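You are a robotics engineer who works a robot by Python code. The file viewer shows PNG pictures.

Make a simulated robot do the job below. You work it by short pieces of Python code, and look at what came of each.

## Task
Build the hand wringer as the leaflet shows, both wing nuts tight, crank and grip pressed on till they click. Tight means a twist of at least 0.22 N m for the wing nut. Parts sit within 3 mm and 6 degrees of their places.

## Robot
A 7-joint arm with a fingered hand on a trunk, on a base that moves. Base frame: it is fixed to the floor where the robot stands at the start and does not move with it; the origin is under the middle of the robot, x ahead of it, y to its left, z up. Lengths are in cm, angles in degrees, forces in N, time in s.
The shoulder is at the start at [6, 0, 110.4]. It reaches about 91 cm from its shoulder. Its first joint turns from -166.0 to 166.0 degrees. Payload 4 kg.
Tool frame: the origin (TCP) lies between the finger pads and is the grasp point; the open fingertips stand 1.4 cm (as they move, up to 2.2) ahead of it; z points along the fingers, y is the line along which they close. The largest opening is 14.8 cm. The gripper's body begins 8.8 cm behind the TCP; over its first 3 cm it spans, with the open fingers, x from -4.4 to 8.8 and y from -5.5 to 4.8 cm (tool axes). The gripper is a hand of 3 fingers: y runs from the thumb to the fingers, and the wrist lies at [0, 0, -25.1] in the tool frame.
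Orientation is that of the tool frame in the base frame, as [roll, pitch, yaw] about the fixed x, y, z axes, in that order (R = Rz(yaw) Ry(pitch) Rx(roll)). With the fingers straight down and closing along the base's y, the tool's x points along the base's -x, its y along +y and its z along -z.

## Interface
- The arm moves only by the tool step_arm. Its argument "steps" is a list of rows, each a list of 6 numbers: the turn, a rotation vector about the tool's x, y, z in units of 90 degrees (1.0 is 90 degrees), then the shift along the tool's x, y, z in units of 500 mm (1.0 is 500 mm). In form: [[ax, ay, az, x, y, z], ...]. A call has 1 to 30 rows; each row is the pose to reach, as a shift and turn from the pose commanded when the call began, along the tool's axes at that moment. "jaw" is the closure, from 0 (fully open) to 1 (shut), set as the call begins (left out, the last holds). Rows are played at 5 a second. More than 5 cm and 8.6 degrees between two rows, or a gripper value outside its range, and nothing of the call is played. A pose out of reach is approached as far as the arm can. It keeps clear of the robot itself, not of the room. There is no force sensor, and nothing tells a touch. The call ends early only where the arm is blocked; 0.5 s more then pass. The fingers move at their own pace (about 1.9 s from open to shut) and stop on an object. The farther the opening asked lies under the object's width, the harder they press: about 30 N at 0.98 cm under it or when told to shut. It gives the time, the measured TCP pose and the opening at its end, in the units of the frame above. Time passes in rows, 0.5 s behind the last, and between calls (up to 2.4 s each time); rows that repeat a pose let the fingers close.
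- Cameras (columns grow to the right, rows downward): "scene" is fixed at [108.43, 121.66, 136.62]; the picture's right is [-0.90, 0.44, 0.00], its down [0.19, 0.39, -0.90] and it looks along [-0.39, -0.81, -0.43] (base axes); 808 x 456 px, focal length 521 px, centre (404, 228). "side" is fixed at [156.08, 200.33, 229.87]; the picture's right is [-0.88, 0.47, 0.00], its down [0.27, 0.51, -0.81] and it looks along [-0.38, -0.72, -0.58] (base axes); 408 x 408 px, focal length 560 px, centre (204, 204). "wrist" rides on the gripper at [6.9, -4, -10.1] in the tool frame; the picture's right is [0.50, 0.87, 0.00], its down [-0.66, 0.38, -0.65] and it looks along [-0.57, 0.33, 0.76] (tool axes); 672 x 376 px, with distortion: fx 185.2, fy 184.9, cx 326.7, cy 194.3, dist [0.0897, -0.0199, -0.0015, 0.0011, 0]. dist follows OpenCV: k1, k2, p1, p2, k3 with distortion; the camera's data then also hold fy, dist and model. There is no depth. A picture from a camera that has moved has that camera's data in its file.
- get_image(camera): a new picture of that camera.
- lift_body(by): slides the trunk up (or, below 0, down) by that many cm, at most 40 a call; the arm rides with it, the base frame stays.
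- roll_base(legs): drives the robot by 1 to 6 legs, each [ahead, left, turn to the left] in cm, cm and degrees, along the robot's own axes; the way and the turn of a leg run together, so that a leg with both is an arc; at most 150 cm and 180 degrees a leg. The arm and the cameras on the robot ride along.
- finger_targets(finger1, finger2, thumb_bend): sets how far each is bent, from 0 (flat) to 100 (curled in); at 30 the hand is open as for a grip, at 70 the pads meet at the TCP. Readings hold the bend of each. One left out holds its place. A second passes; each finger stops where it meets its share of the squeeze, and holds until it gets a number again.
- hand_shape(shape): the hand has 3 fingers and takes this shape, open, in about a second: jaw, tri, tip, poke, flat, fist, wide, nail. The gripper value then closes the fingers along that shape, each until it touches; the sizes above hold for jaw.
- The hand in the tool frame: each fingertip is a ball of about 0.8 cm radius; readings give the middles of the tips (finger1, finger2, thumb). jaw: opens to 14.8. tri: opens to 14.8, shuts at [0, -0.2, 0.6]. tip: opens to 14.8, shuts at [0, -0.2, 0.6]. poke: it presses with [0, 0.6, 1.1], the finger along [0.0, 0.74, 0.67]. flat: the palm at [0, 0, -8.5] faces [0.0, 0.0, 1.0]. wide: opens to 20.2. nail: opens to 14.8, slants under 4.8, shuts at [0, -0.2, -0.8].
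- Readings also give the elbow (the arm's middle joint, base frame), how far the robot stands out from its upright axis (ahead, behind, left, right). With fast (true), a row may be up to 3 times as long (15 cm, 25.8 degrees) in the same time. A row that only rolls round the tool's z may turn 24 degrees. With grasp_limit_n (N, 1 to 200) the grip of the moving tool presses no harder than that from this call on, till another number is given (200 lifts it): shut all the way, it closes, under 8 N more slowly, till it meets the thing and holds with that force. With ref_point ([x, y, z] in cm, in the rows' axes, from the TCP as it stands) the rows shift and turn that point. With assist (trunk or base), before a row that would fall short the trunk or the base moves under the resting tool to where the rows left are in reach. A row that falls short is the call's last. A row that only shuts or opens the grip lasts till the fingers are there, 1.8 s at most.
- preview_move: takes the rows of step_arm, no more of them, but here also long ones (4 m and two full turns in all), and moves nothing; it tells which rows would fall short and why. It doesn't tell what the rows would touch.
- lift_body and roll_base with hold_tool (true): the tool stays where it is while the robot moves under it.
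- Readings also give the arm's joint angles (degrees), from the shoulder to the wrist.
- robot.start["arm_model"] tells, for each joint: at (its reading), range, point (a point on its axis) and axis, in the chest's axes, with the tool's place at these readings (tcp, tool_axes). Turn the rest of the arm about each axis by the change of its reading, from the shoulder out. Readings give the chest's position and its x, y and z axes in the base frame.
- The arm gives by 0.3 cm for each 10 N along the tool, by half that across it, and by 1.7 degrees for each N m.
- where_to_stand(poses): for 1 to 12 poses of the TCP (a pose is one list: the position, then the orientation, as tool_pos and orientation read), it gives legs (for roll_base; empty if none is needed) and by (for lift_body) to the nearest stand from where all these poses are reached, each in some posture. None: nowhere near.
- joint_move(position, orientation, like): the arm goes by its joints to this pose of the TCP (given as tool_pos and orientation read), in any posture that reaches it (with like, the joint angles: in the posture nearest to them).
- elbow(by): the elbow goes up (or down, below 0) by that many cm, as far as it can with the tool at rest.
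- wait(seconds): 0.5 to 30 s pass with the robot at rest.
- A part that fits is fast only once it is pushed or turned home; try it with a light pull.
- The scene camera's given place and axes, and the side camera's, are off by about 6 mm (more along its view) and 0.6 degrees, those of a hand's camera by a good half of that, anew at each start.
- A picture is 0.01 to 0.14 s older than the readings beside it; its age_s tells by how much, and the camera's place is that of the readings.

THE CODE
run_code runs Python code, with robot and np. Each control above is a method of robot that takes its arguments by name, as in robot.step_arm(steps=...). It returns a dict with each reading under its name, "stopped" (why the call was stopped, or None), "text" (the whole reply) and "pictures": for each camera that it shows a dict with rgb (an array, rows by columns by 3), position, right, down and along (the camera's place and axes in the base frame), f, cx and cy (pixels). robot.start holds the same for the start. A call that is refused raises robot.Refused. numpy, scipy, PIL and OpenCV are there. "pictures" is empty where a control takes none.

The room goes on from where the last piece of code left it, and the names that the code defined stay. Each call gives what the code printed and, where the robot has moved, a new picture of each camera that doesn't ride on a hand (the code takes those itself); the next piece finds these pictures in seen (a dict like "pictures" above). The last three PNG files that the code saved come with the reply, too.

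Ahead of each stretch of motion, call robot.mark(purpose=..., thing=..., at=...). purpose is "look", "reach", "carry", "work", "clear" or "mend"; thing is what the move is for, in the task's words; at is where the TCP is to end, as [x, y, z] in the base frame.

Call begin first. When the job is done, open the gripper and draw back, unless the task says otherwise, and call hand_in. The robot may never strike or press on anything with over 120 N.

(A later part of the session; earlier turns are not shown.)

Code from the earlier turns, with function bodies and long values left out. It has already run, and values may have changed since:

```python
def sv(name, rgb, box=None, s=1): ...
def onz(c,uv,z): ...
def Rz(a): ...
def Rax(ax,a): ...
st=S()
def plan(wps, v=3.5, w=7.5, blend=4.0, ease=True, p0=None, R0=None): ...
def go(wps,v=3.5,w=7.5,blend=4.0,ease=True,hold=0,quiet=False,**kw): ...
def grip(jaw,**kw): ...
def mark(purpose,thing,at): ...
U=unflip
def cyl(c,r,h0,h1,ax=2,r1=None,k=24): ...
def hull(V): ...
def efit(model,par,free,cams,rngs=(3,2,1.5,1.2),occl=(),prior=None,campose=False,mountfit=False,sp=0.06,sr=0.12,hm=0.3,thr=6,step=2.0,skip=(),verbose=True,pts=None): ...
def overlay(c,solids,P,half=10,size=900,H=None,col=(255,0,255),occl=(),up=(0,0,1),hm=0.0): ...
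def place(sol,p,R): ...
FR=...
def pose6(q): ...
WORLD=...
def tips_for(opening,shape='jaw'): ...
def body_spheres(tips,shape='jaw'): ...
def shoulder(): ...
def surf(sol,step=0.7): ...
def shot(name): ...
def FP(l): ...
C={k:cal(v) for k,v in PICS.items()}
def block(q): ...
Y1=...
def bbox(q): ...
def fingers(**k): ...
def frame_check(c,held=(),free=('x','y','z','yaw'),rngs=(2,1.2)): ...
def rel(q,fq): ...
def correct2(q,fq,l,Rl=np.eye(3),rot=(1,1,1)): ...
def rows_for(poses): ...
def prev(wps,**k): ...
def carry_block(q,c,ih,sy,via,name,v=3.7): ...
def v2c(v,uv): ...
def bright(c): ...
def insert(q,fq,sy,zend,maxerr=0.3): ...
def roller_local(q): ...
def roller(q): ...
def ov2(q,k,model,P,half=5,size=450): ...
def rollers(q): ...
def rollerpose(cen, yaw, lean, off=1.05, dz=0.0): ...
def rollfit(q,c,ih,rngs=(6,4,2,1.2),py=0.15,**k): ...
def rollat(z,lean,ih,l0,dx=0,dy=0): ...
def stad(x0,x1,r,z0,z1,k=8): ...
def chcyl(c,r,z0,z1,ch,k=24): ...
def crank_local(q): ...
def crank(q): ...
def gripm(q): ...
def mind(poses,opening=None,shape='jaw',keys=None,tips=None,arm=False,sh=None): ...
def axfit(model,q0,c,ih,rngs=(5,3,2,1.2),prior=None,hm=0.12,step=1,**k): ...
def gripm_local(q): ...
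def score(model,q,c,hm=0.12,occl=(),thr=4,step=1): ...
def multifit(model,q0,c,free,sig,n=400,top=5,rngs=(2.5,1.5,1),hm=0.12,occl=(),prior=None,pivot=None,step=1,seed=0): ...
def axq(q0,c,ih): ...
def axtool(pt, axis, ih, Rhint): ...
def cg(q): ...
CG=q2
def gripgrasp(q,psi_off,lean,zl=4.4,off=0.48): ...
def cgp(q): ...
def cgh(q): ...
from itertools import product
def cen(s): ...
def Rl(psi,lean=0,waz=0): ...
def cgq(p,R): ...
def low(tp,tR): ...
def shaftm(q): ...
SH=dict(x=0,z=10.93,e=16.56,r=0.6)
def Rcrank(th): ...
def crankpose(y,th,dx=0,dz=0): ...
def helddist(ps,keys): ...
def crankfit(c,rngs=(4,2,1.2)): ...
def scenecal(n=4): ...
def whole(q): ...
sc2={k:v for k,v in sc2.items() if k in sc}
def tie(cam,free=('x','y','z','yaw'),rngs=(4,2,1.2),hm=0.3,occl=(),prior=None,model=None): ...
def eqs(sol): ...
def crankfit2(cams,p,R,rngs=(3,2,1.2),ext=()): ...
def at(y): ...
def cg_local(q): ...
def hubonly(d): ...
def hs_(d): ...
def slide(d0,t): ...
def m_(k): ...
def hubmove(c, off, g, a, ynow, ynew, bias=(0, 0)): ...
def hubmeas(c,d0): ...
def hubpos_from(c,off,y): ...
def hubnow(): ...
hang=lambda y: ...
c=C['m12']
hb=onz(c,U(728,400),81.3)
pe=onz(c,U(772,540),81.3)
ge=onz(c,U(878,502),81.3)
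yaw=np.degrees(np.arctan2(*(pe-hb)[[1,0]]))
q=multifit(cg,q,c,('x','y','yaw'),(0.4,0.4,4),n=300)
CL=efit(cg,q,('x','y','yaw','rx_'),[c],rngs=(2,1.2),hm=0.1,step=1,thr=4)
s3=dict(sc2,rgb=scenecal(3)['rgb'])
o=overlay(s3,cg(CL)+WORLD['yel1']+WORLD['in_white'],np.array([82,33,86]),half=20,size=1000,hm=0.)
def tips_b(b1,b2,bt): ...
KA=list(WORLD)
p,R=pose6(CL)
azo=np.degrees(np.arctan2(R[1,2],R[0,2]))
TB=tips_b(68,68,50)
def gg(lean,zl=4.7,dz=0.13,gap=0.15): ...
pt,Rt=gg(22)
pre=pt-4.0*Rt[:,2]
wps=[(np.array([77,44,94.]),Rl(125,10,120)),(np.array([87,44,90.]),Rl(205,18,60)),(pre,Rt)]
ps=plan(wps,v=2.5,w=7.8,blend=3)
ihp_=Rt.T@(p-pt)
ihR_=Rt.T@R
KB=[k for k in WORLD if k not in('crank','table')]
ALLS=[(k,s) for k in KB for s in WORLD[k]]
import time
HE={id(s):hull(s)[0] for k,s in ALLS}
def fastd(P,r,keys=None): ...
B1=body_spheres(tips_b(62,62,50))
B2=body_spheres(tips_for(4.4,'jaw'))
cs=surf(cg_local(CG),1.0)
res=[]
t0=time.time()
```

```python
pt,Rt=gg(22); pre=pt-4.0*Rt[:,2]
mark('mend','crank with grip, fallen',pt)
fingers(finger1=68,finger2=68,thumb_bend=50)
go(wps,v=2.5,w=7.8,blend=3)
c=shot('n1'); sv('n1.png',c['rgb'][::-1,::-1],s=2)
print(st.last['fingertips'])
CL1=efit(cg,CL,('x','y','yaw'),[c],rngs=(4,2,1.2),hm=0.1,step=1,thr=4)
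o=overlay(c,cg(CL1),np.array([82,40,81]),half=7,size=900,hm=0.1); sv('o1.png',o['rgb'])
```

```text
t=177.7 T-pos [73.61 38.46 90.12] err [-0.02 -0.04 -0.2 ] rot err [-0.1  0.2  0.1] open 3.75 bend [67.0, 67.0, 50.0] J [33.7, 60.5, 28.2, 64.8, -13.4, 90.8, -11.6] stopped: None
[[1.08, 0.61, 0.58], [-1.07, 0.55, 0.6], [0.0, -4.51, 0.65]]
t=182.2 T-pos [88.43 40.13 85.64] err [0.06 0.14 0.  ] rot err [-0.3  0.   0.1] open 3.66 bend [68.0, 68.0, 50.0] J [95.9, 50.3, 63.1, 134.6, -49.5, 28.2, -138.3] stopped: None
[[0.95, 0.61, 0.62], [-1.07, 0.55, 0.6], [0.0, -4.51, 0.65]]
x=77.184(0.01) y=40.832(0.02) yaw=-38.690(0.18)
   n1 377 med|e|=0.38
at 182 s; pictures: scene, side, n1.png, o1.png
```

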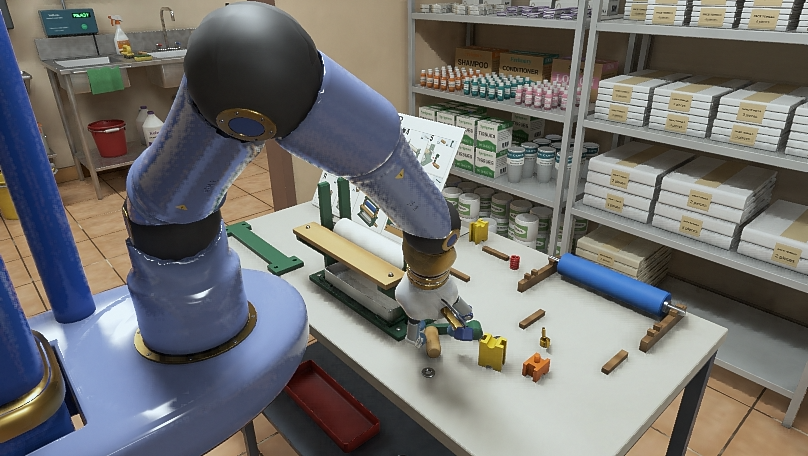

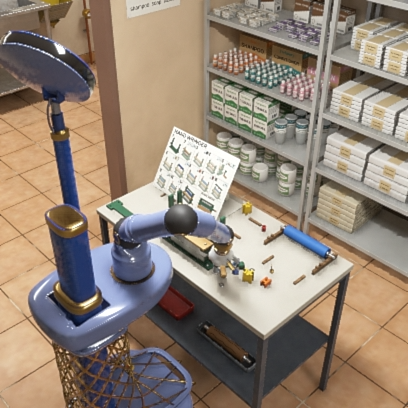

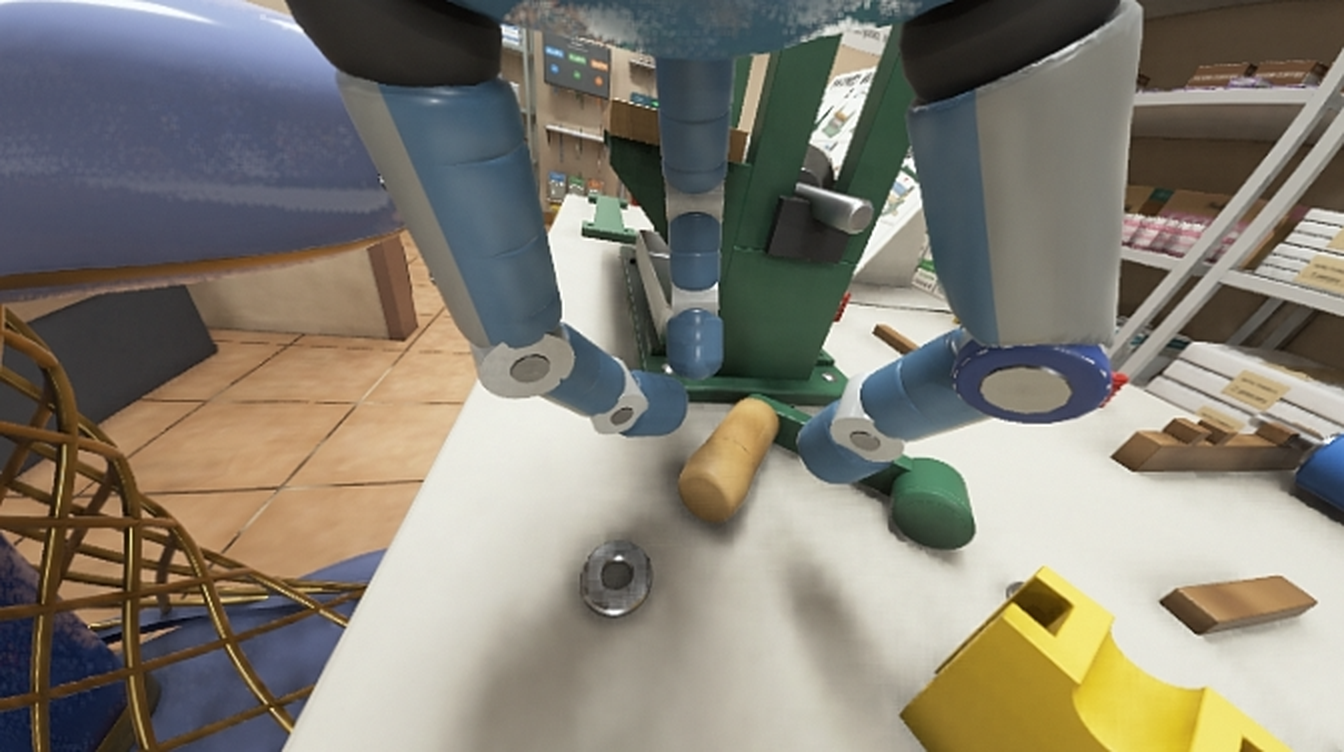

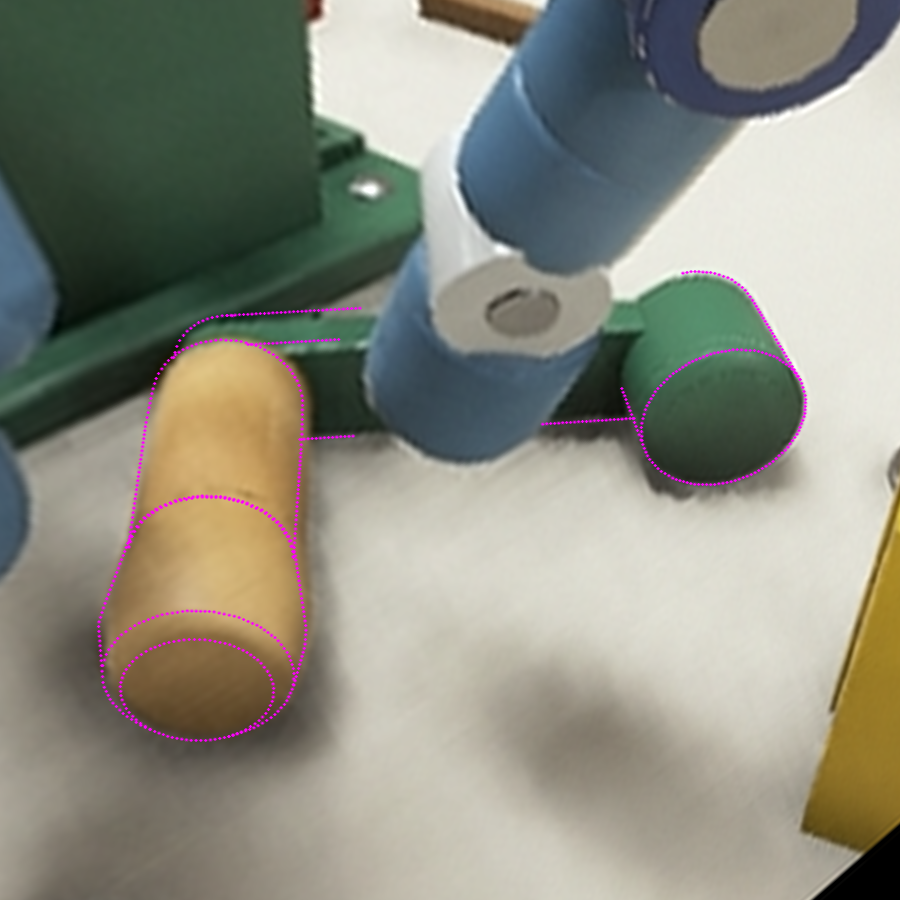

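```python
p,R=pose6(CL1); azo=np.degrees(np.arctan2(R[1,2],R[0,2]))
pt,Rt=gg(22,gap=0.25)
go([(pt,Rt)],v=1.3,grasp_limit_n=20)
fingers(finger1=69,finger2=69,thumb_bend=67)
print(st.last['fingertips'])
go([(st.p+np.array([1.0,1.3,3.6]),None)],v=1.2)
c=shot('n2'); sv('n2.png',c['rgb'][::-1,::-1],s=2)
print(st.last['fingertips'])
ihp=Rt.T@(p-pt); ihR=Rt.T@R
pc,Rc=crankfit(c,rngs=(8,5,3,1.5,1.2))
o=overlay(c,place(cg_local(CG),pc,Rc),pc+Rc@np.array([4,0,2.5]),half=7,size=900,hm=0.1); sv('o1.png',o['rgb'])
tp,tR=c['tool']; print(tR.T@(pc-tp),(tR.T@Rc).round(3))
```

```text
t=183.5 T-pos [87.53 38.92 81.98] err [-0.04  0.09  0.05] rot err [-0.1  0.5  0.3] open 3.66 bend [68.0, 68.0, 50.0] J [87.3, 52.4, 54.0, 134.1, -57.0, 21.2, -132.1] stopped: None
t=184.8 T-pos [87.51 39.08 82.02] err [-0.05  0.25  0.09] rot err [-0.1  0.4  0.2] open 2.11 bend [67.0, 68.0, 64.0] J [87.4, 52.2, 54.1, 134.1, -57.0, 21.2, -132.1] stopped: None
[[0.85, 0.91, 0.72], [-0.8, 0.75, 0.59], [0.01, -2.59, 0.91]]
[[0.85, 0.91, 0.72], [-0.8, 0.75, 0.59], [0.01, -2.59, 0.91]]
t=186.1 T-pos [88.6 40.1 85.5] err [ 0.04 -0.03 -0.03] rot err [0.1 0.4 0.2] open 1.96 bend [70.0, 68.0, 64.0] J [96.2, 50.8, 63.1, 134.7, -51.0, 28.2, -137.8] stopped: None
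[[0.58, 0.62, 0.67], [-1.05, 0.37, 0.59], [-0.02, -2.88, 0.96]]
x=0.379(0.02) y=0.514(0.07) z=1.139(0.03) a=13.179(0.84) b=0.867(0.22) g=-1.321(0.53)
   n2 248 med|e|=0.61 
[-4.172 -9.378  1.13 ] [[ 0.057  0.531  0.845]
 [ 0.986 -0.162  0.035]
 [ 0.155  0.832 -0.533]]
at 186 s; pictures: scene, side, n2.png, o1.png
```

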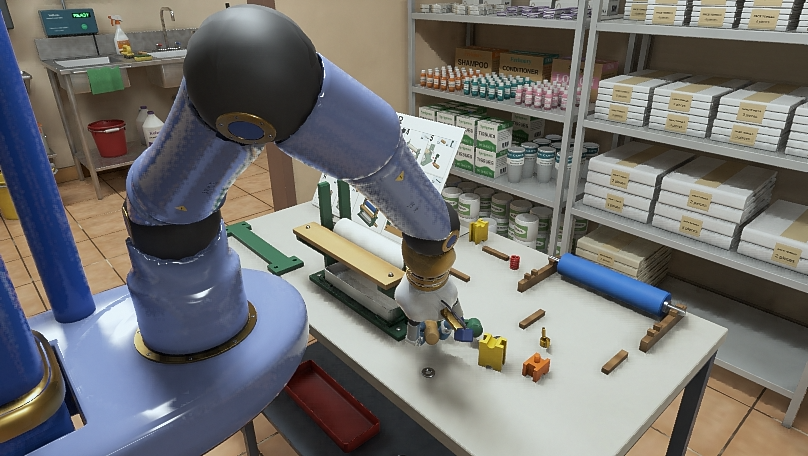

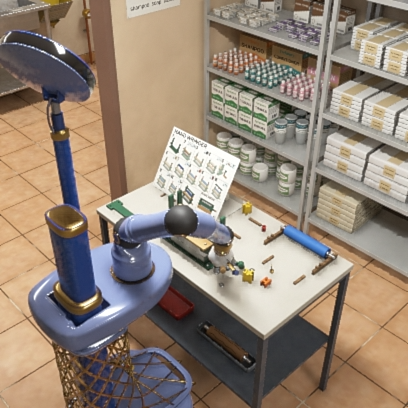

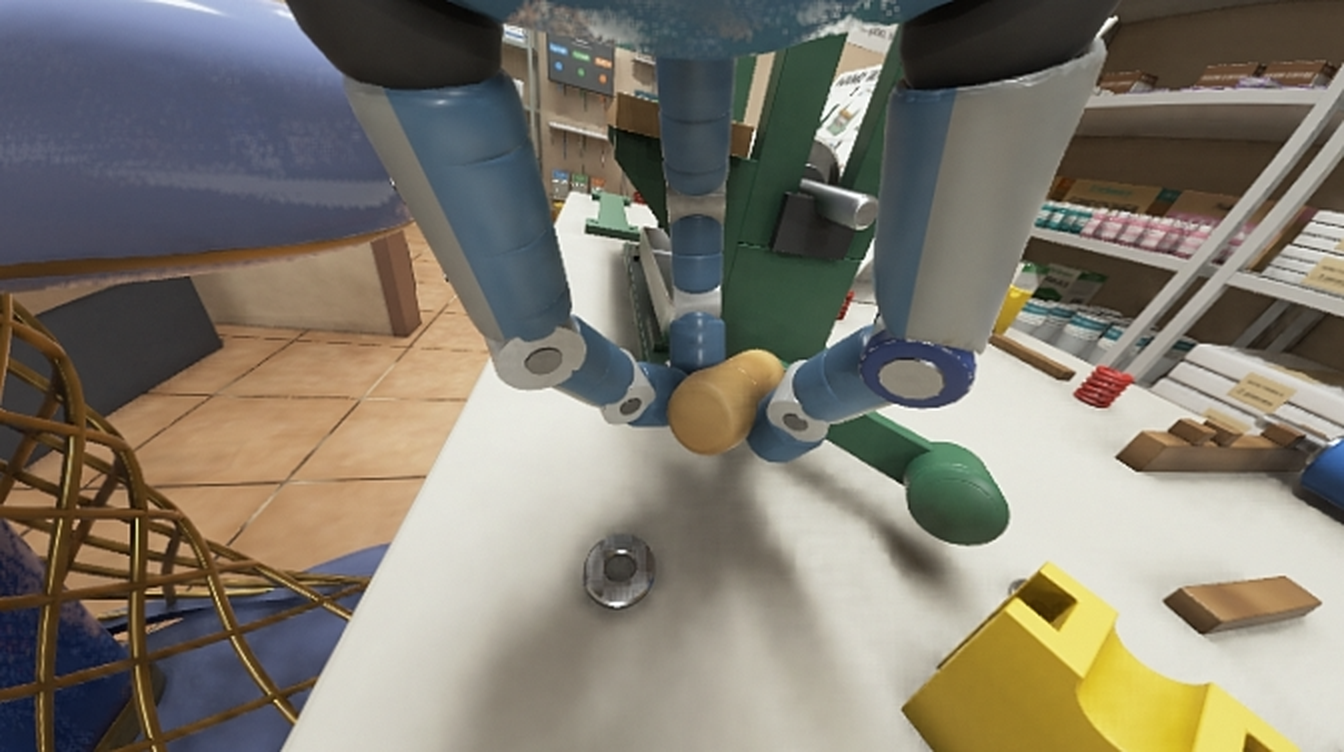

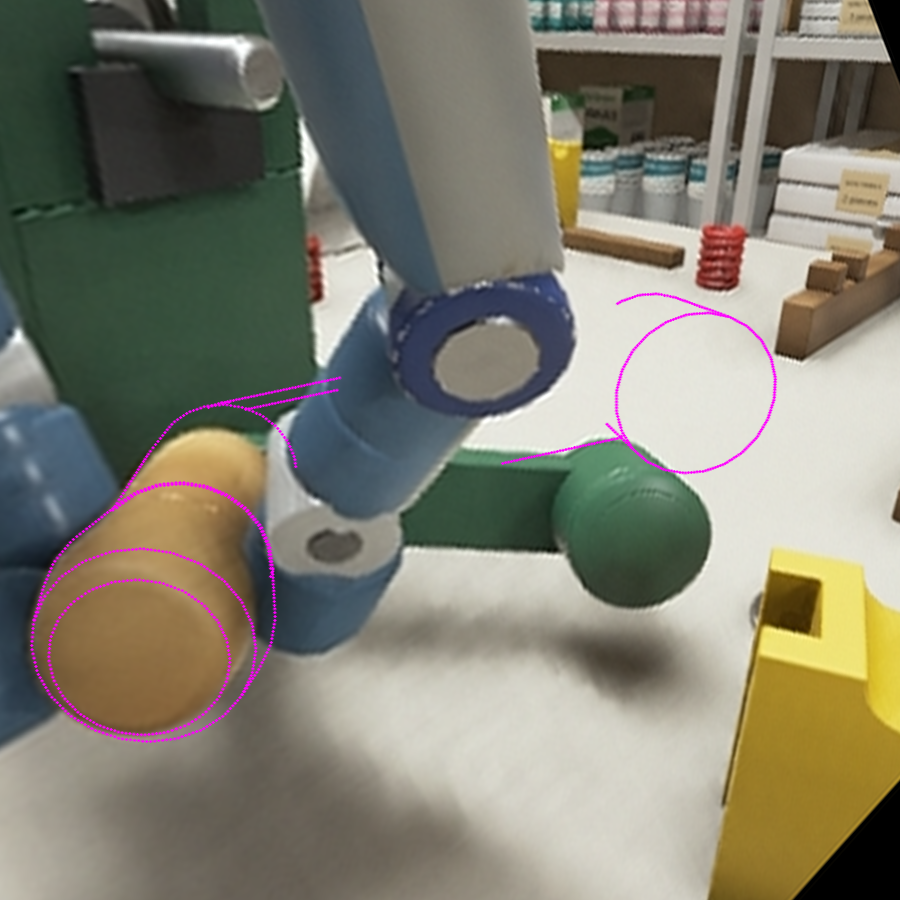

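```python
def crankms(c,p0,R0,angs,zl=4.7,top=4):
    pv=p0+R0@np.array([CG['l'],0,zl])
    def pr(d):
        R=R0@Rax((1,0,0),d['a'])@Rax((0,1,0),d['b'])@Rax((0,0,1),d['g'])
        return pv+np.array([d['x'],d['y'],d['z']])-R@np.array([CG['l'],0,zl]),R
    mod=lambda d: place(cg_local(CG),*pr(d))
    out=[]
    for a,b,g in angs:
        d=dict(x=0.,y=0.,z=0.,a=a,b=b,g=g)
        try:
            d=efit(mod,d,tuple('xyzabg'),[c],rngs=(8,5,3,1.5),hm=0.1,step=2,thr=5,verbose=False)
            if np.linalg.norm([d['x'],d['y'],d['z']])<1.3: out.append((score(mod,d,c),d))
        except Exception as e: pass
    out.sort(key=lambda a:-a[0])
    for s_,d in out[:top]: print(round(s_,2),{k:round(float(v),2) for k,v in d.items()})
    d=efit(mod,out[0][1],tuple('xyzabg'),[c],rngs=(2,1.2),hm=0.1,step=1,thr=4)
    return pr(d)
tp,tR=c['tool']
pc,Rc=crankms(c,tp+tR@ihp,tR@ihR,list(product((-10,0,10),(-8,0,8),(-16,-8,0,8))))
o=overlay(c,place(cg_local(CG),pc,Rc),pc+Rc@np.array([4,0,2.5]),half=7,size=900,hm=0.1); sv('o1.png',o['rgb'])
print(pc,tR.T@(pc-tp),(tR.T@Rc).round(3))
```

```text
0.37 {'x': 0.22, 'y': -0.38, 'z': 0.14, 'a': 10.37, 'b': 0.29, 'g': -9.33}
0.36 {'x': 0.21, 'y': -0.44, 'z': 0.04, 'a': 11.65, 'b': 0.53, 'g': -8.26}
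0.36 {'x': 0.22, 'y': -0.37, 'z': 0.16, 'a': 9.63, 'b': 0.39, 'g': -9.77}
0.36 {'x': 0.18, 'y': -0.47, 'z': 0.05, 'a': 10.02, 'b': 1.02, 'g': -9.03}
x=0.205(0.02) y=-0.421(0.04) z=0.090(0.04) a=10.536(0.27) b=0.579(0.30) g=-8.991(0.22)
   n2 391 med|e|=0.29 
[78.623 41.919 82.995] [-3.422 -8.898  4.15 ] [[-0.091  0.54   0.837]
 [ 0.989  0.148  0.012]
 [-0.117  0.828 -0.548]]
at 186 s; pictures: o1.png
```

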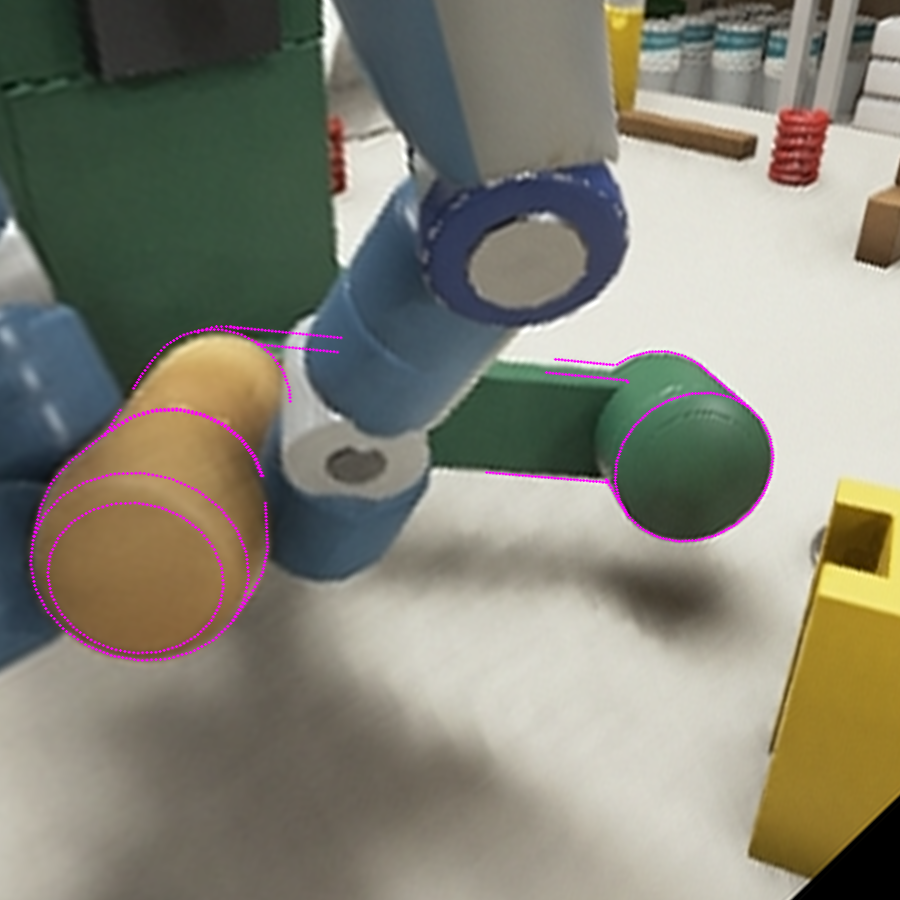

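```python
ihp,ihR=tR.T@(pc-tp),tR.T@Rc
held=surf(place(cg_local(CG),ihp,ihR),0.6)
def stand(ay,h):
    R2=Rz(ay)@ihR.T; return np.array(h)-R2@ihp,R2
p2,R2=stand(135,[91,52,81.5])
print(p2,p2-25.1*R2[:,2])
wps=[(np.array([89,45,92.]),Rl(210,10,51)),(np.array([88,51,94.]),Rl(130,15,90)),(p2+np.array([0,0,3.5]),Rz(12)@R2),(p2,R2)]
ps=plan(wps,v=2.5,w=7.8,blend=3)
KB=[k for k in WORLD if k not in('crank',)]
print(len(ps),mind(ps,tips=tips_b(68,68,60),keys=KB,arm=False),helddist(ps[1:-1],KB))
if prev(wps+[stand(135,[91,52,80.0])],v=4,w=8.5,blend=3):
    mark('mend','crank with grip, stand it upright',p2-[0,0,1.5])
    go(wps,v=2.5,w=7.8,blend=3)
    c=shot('n3'); sv('n3.png',c['rgb'][::-1,::-1],s=2)
    tp,tR=c['tool']
    pc,Rc=crankms(c,tp+tR@ihp,tR@ihR,list(product((-5,0,5),(-4,0,4),(-5,0,5))))
    o=overlay(c,place(cg_local(CG),pc,Rc),pc+Rc@np.array([4,0,2.5]),half=7,size=900,hm=0.1); sv('o1.png',o['rgb'])
    print(pc,Rc.round(3),st.last['fingertips'])
```

```text
[84.846 58.541 86.74 ] [ 97.466  75.326 100.487]
26 (2.25, 'board', 'f2knuckle') (-0.47, 'yel1', 0)
every row is in reach
t=191.8 T-pos [84.91 58.56 86.69] err [ 0.06  0.02 -0.05] rot err [-0.1  0.3  0.1] open 1.9 bend [70.0, 68.0, 64.0] J [89.0, 66.7, 34.8, 81.8, 17.8, 68.6, -39.9] stopped: None
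0.44 {'x': -0.03, 'y': -0.04, 'z': -0.13, 'a': -0.45, 'b': -0.45, 'g': 1.18}
0.44 {'x': -0.02, 'y': -0.02, 'z': -0.09, 'a': -0.55, 'b': -0.63, 'g': 0.99}
0.44 {'x': -0.02, 'y': -0.03, 'z': -0.12, 'a': -0.78, 'b': -0.49, 'g': 0.91}
0.43 {'x': -0.01, 'y': -0.01, 'z': -0.08, 'a': -0.83, 'b': -0.67, 'g': 0.77}
x=-0.030(0.02) y=-0.035(0.02) z=-0.122(0.04) a=-0.500(0.27) b=-0.491(0.20) g=1.121(0.25)
   n3 390 med|e|=0.22 
[91.121 52.215 81.277] [[-0.723 -0.691  0.003]
 [ 0.69  -0.723 -0.01 ]
 [ 0.009 -0.005  1.   ]] [[0.58, 0.62, 0.67], [-1.05, 0.37, 0.59], [-0.02, -2.88, 0.96]]
at 192 s; pictures: scene, side, n3.png, o1.png
```

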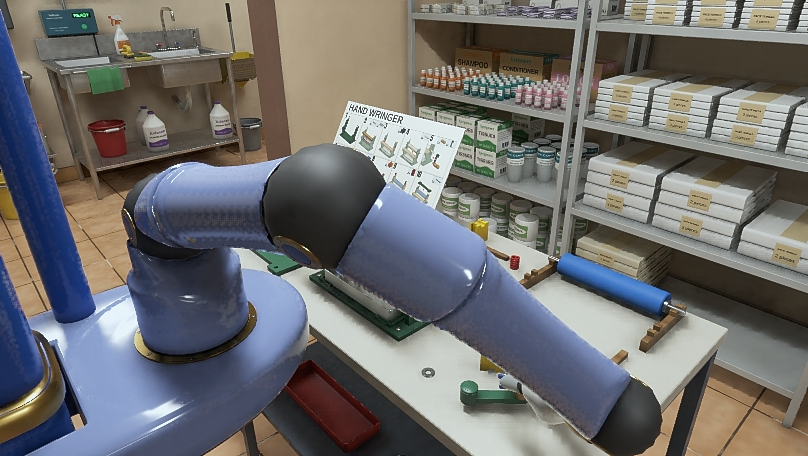

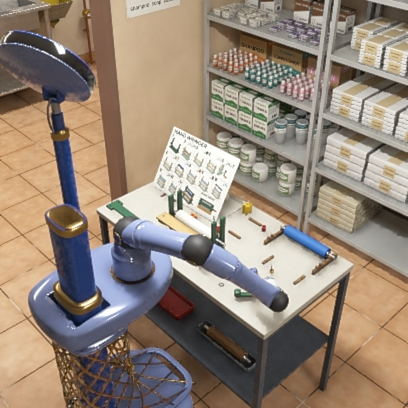

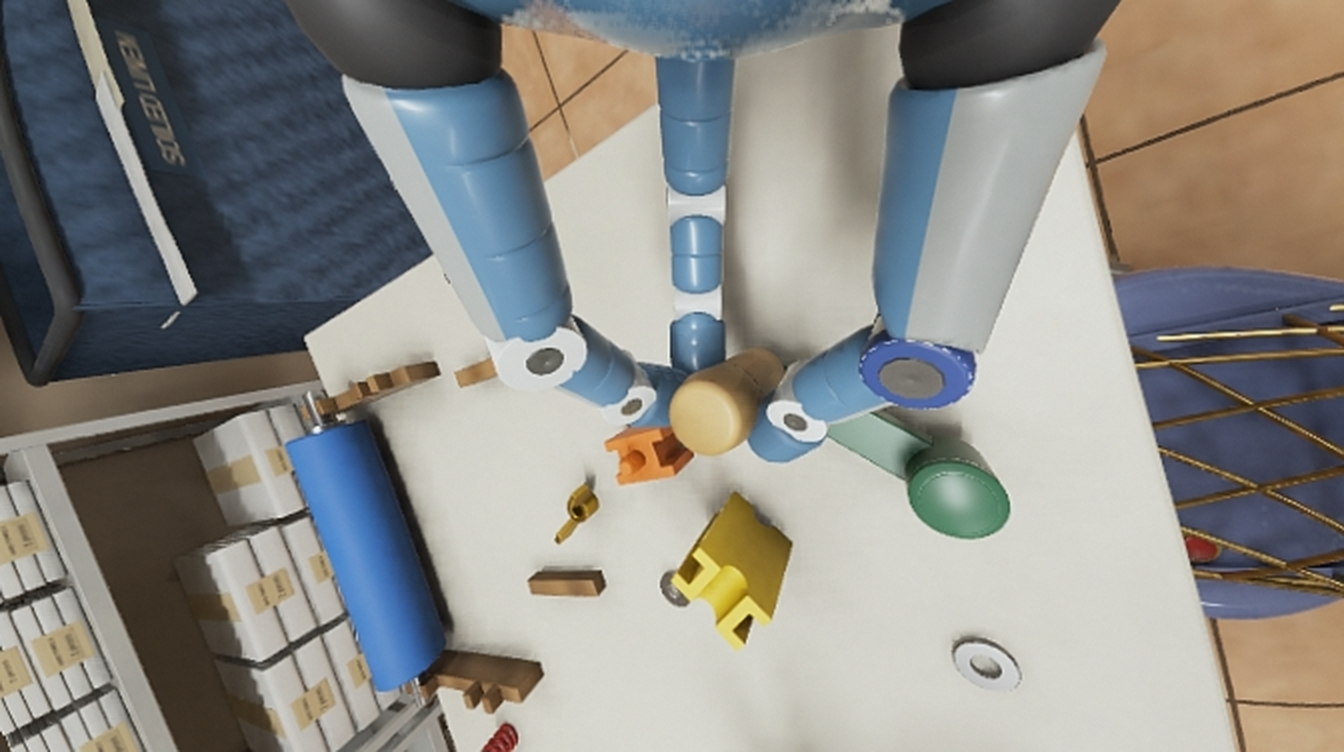

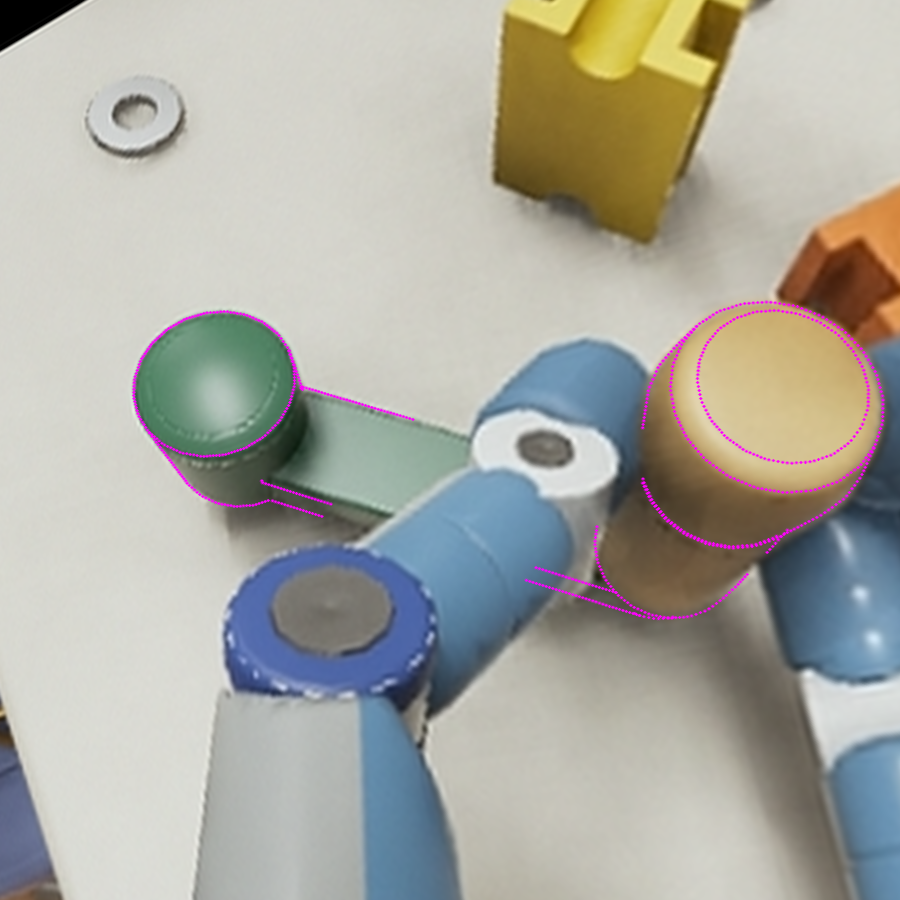

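```python
print({k:(round(float(v),2)) for k,v in Y1.items()})
y1=efit(block,Y1,('x','y','yaw'),[c],rngs=(8,5,3,1.2),hm=0.2,step=1,thr=4)
o=overlay(c,block(Y1)+WORLD['org1']+WORLD['wash'],np.array([80,50,82]),half=7,size=900,hm=0.1); sv('o1.png',o['rgb'])
```

```text
Traceback (most recent call last):
  File "code122", line 2, in <module>
    print({k:(round(float(v),2)) for k,v in Y1.items()})
                    ~~~~~^^^
ValueError: could not convert string to float: 'y'
at 192 s; pictures: none, as the robot has not moved
```

```python
print(Y1)
y1=efit(block,Y1,('x','y','yaw'),[c],rngs=(8,5,3,1.2),hm=0.2,step=1,thr=4)
o=overlay(c,block(Y1)+WORLD['org1']+WORLD['wash'],np.array([80,50,82]),half=7,size=900,hm=0.1); sv('o1.png',o['rgb'])
```

```text
{'L': 1.89, 'W': 1.28, 'cw': 0.68, 'wl': 1.18, 'g': 0.67, 'z': 80.0, 'kind': 'y', 'H': 4.82, 'x': np.float64(81.32591355869715), 'y': np.float64(48.55893808837458), 'yaw': np.float64(110.82146657931055)}
x=81.786(0.01) y=48.923(0.01) yaw=127.301(0.31)
   n3 427 med|e|=0.23
at 192 s; pictures: o1.png
```

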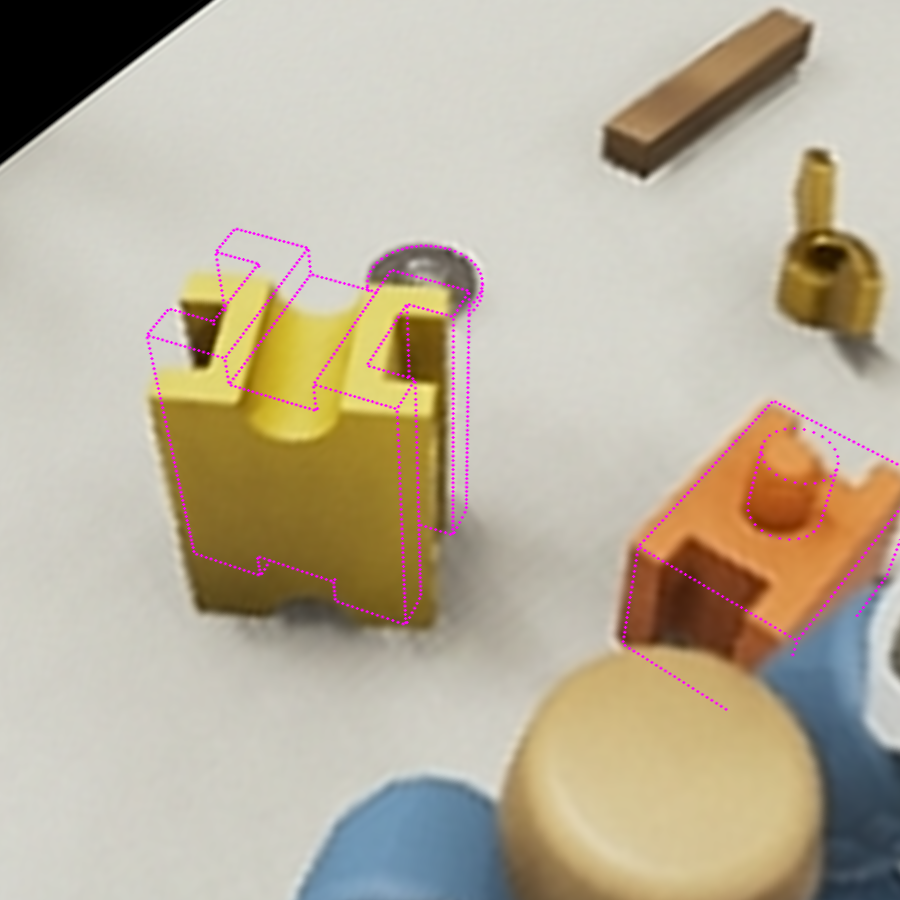

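```python
Y1=y1; WORLD['yel1']=block(Y1)
ayc=np.degrees(np.arctan2(Rc[1,0],Rc[0,0]))
pdown=st.p-np.array([0,0,1.5])
CU=dict(CG,x=pc[0],y=pc[1],z=80.0,yaw=ayc,rx_=0.,ry_=0.)
WORLD['crank']=cg(CU)
Rg=Rl(ayc-90); pre=np.array([pc[0],pc[1],86.2])
w2=[(pdown-4.0*st.R[:,2]+np.array([0.5,0,1.0]),None),(np.array([91.5,56.5,89.5]),Rl(ayc-90,22,53)),(pre,Rg)]
ps=plan(w2,v=2.2,w=7.5,blend=2.5,p0=pdown,R0=st.R)
tb=tips_for(5.6,'jaw')
m1=mind(ps,tips=tb,keys=list(WORLD),arm=False); print(len(ps),m1,[mind([q],tips=tb,keys=['crank'])[0] for q in ps])
if m1[0]>0.15:
    go([(pdown,None)],v=0.5)
    c=shot('n4')
    grip(1-5.6/20.2)
    print(st.last['fingertips'])
    c=shot('n5')
    q=efit(cg,CU,('x','y','yaw','rx_','ry_'),[c],rngs=(4,2,1.2),hm=0.1,step=1,thr=4)
    o=overlay(c,cg(q),np.array([88,55,82]),half=7,size=900,hm=0.1); sv('o1.png',o['rgb'])
```

```text
12 (0.59, 'crank', 'thumbdistal') [0.59, 1.44, 2.63, 2.65, 2.5, 2.35, 2.24, 2.51, 2.52, 3.37, 3.19, 2.9]
t=193.2 T-pos [84.93 58.57 85.3 ] err [0.08 0.03 0.06] rot err [-0.1  0.3  0.2] open 1.9 bend [70.0, 68.0, 64.0] J [88.6, 68.4, 34.2, 81.1, 17.5, 67.8, -40.8] stopped: None
t=194.9 T-pos [84.92 58.61 85.27] err [0.07 0.07 0.03] rot err [-0.1  0.1  0.3] open 5.54 bend [55.0, 55.0, 55.0] J [88.5, 68.5, 34.2, 81.0, 17.5, 67.9, -40.7] stopped: None
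[[3.15, 1.8, 0.6], [-3.15, 1.87, 0.58], [0.03, -3.69, 0.65]]
x=91.213(0.01) y=52.410(0.01) yaw=136.615(0.21) rx_=-0.943(0.25) ry_=-1.161(0.16)
   n5 439 med|e|=0.27
at 195 s; pictures: scene, side, o1.png
```

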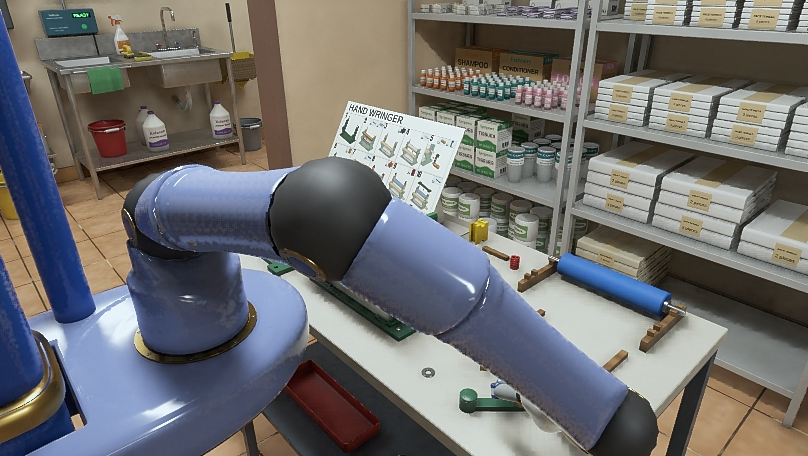

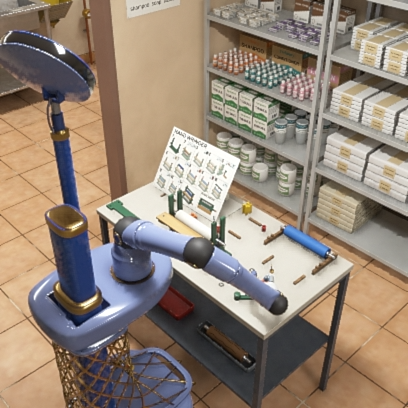

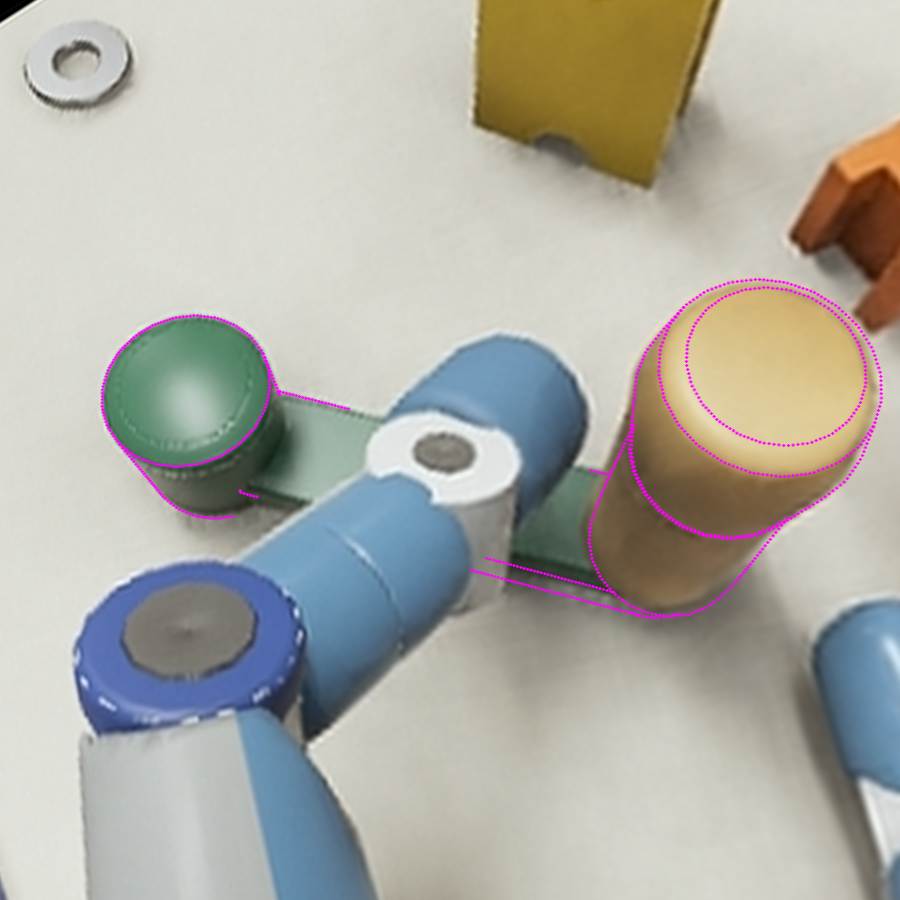

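```python
CU=dict(q,rx_=0.,ry_=0.); WORLD['crank']=cg(CU)
Rg=Rl(CU['yaw']-90); pre=np.array([CU['x'],CU['y'],85.6])
w2=[(st.p-4.0*st.R[:,2]+np.array([0.5,0,1.0]),None),(np.array([91.5,56.5,89.0]),Rl(ayc-90,22,53)),(pre,Rg)]
ps=plan(w2,v=2.2,w=7.5,blend=2.5)
m1=mind(ps,tips=tb,keys=list(WORLD),arm=False); print(m1)
Rh=Rz(FR['yaw'])@Rl(0,90,90); phub=FP(np.array([0,19.5,10.93]))
ok=prev(w2+[(pre+[0,0,10],Rg),(phub+[0,1,6],Rh),(phub,Rh)],v=4.5,w=8.5)
if m1[0]>0.3 and ok:
    mark('reach','crank, by its hub',[CU['x'],CU['y'],82.1])
    go(w2,v=2.2,w=7.5,blend=2.5)
    c=shot('n6'); sv('n6.png',c['rgb'][::-1,::-1],s=2)
    CU=efit(cg,CU,('x','y','yaw'),[c],rngs=(4,2,1.2),hm=0.1,step=1,thr=4)
    o=overlay(c,cg(CU),np.array([88,55,82]),half=7,size=900,hm=0.1); sv('o1.png',o['rgb'])
```

```text
(0.59, 'crank', 'thumbdistal')
every row is in reach
t=197.6 T-pos [91.24 52.45 85.43] err [ 0.02  0.04 -0.17] rot err [-0.2  0.3 -0. ] open 5.52 bend [55.0, 55.0, 55.0] J [52.2, 30.0, 8.9, 123.2, -9.2, 27.3, 7.1] stopped: None
x=91.137(0.01) y=52.347(0.01) yaw=137.340(0.16)
   n6 330 med|e|=0.64
at 198 s; pictures: scene, side, n6.png, o1.png
```

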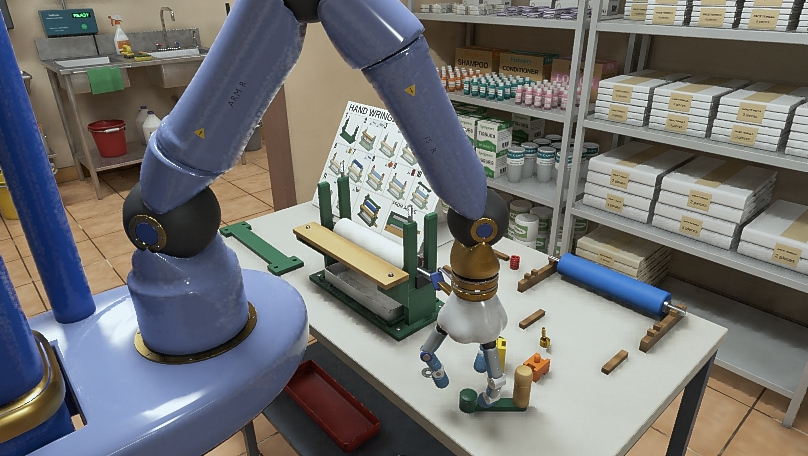

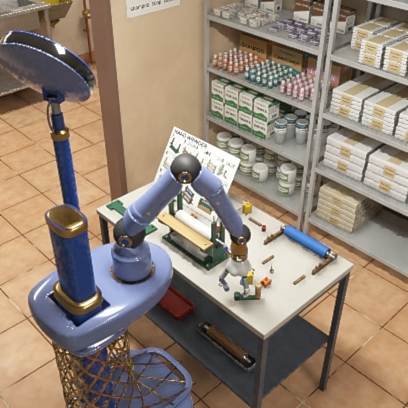

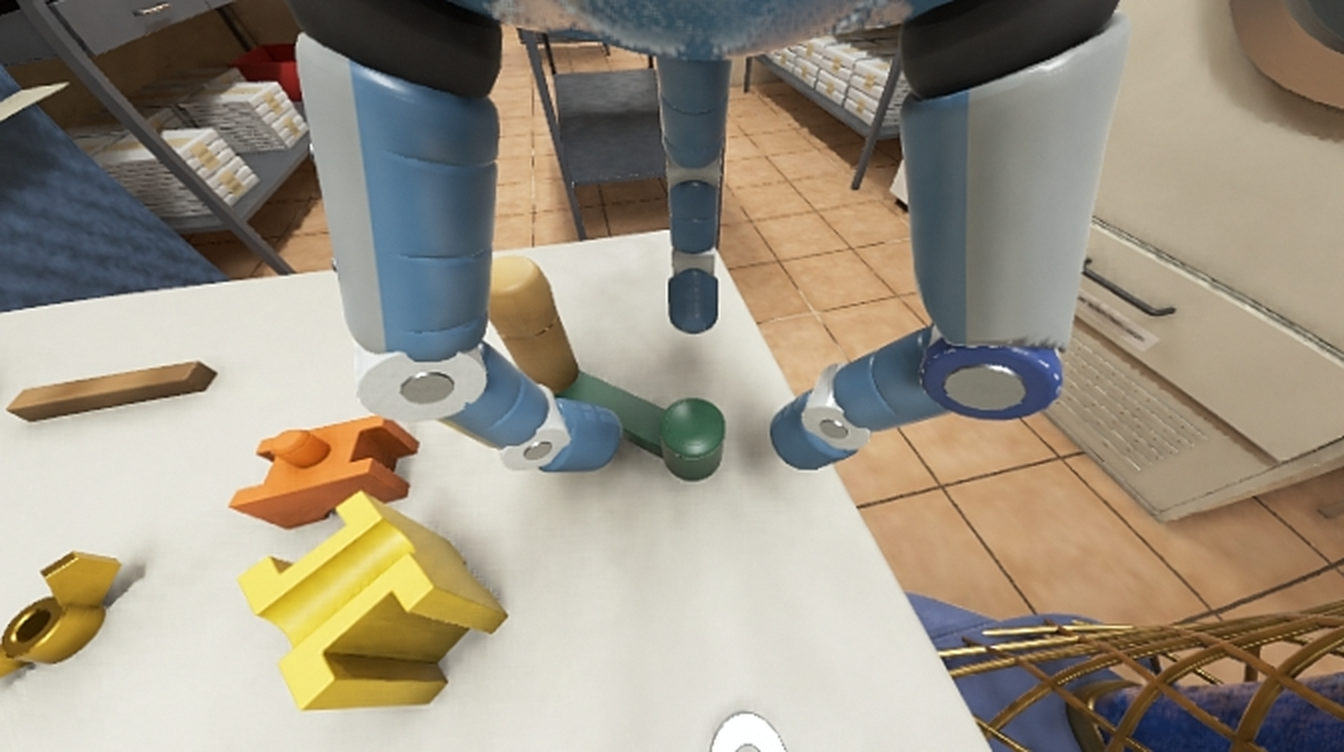

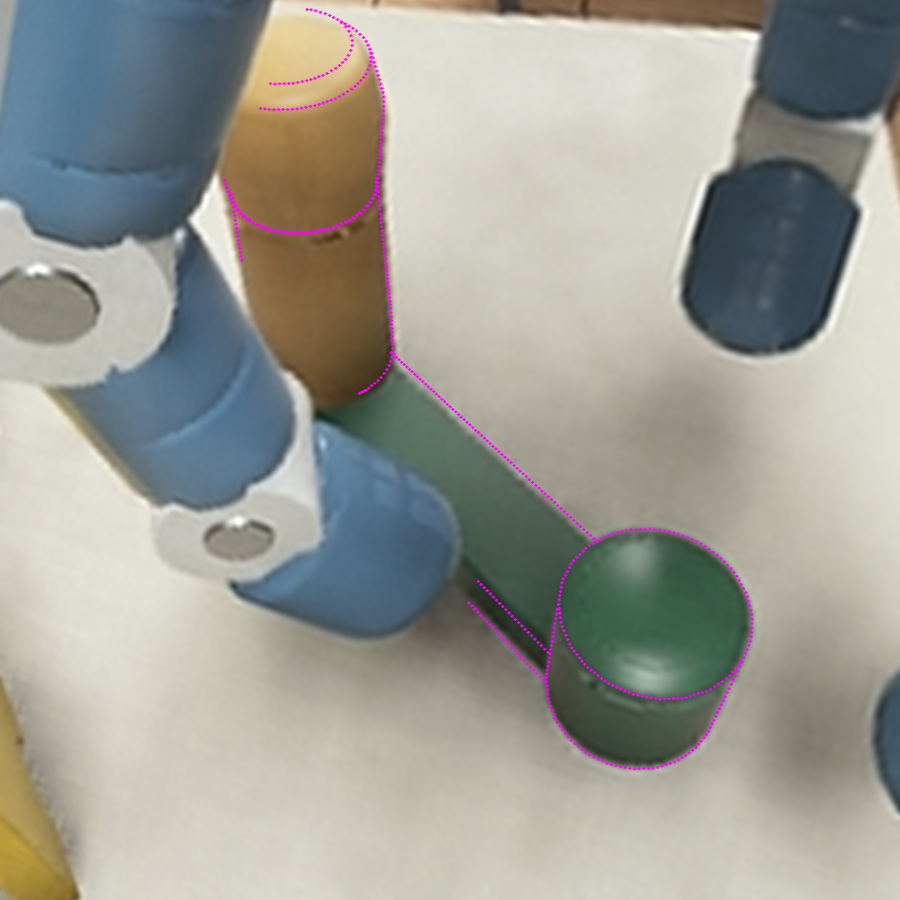

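```python
CG['aw']=0.83; CG['er']=0.95
Rg=Rl(CU['yaw']-90); pt=np.array([CU['x'],CU['y'],82.15])
go([(pt,Rg)],v=1.3,jaw=1-4.2/20.2,grasp_limit_n=30)
grip(1.0)
print(st.last['fingertips'])
c0=shot('n7')
mark('carry','crank onto the roller shaft',FP(np.array([0,16.6,10.93])))
go([(st.p+np.array([0,0,4.5]),None)],v=1.5)
c=shot('n8'); sv('n8.png',c['rgb'][::-1,::-1],s=2)
print(st.last['fingertips'])
p,R=pose6(CU); tp,tR=c0['tool']; ihp,ihR=tR.T@(p-tp),tR.T@R
print(ihp)
pc,Rc=crankfit(c,rngs=(4,2,1.2))
o=overlay(c,place(cg_local(CG),pc,Rc),pc+Rc@np.array([3,0,2.5]),half=6,size=900,hm=0.1); sv('o1.png',o['rgb'])
tp,tR=c['tool']; print(tR.T@(pc-tp),(tR.T@Rc).round(3))
```

```text
t=198.8 T-pos [91.09 52.42 82.09] err [-0.04  0.07 -0.06] rot err [-0.3 -0.   0.2] open 4.19 bend [59.0, 59.0, 58.0] J [50.7, 35.3, 7.4, 122.6, -10.5, 22.7, 7.5] stopped: None
t=200.4 T-pos [91.1  52.41 82.09] err [-0.04  0.06 -0.06] rot err [-0.3 -0.   0.2] open 2.25 bend [66.0, 66.0, 64.0] J [50.7, 35.3, 7.4, 122.6, -10.5, 22.7, 7.5] stopped: None
[[1.37, 0.76, 0.49], [-1.39, 0.76, 0.52], [0.0, -1.72, 0.5]]
t=201.7 T-pos [91.12 52.38 86.55] err [-0.01  0.03 -0.1 ] rot err [-0.3 -0.   0.2] open 2.26 bend [66.0, 65.0, 64.0] J [52.3, 28.6, 9.2, 122.9, -8.6, 29.2, 5.8] stopped: None
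[[1.37, 0.76, 0.49], [-1.39, 0.76, 0.52], [0.0, -1.75, 0.45]]
[-0.039 -0.026  2.183]
x=0.003(0.02) y=0.040(0.04) z=0.171(0.06) a=-1.859(0.38) b=-1.014(0.75) g=0.735(0.24)
   n8 177 med|e|=0.17 
[-0.069 -0.002  2.012] [[ 0.011  1.    -0.008]
 [ 0.999 -0.01   0.033]
 [ 0.033 -0.009 -0.999]]
at 202 s; pictures: scene, side, n8.png, o1.png
```

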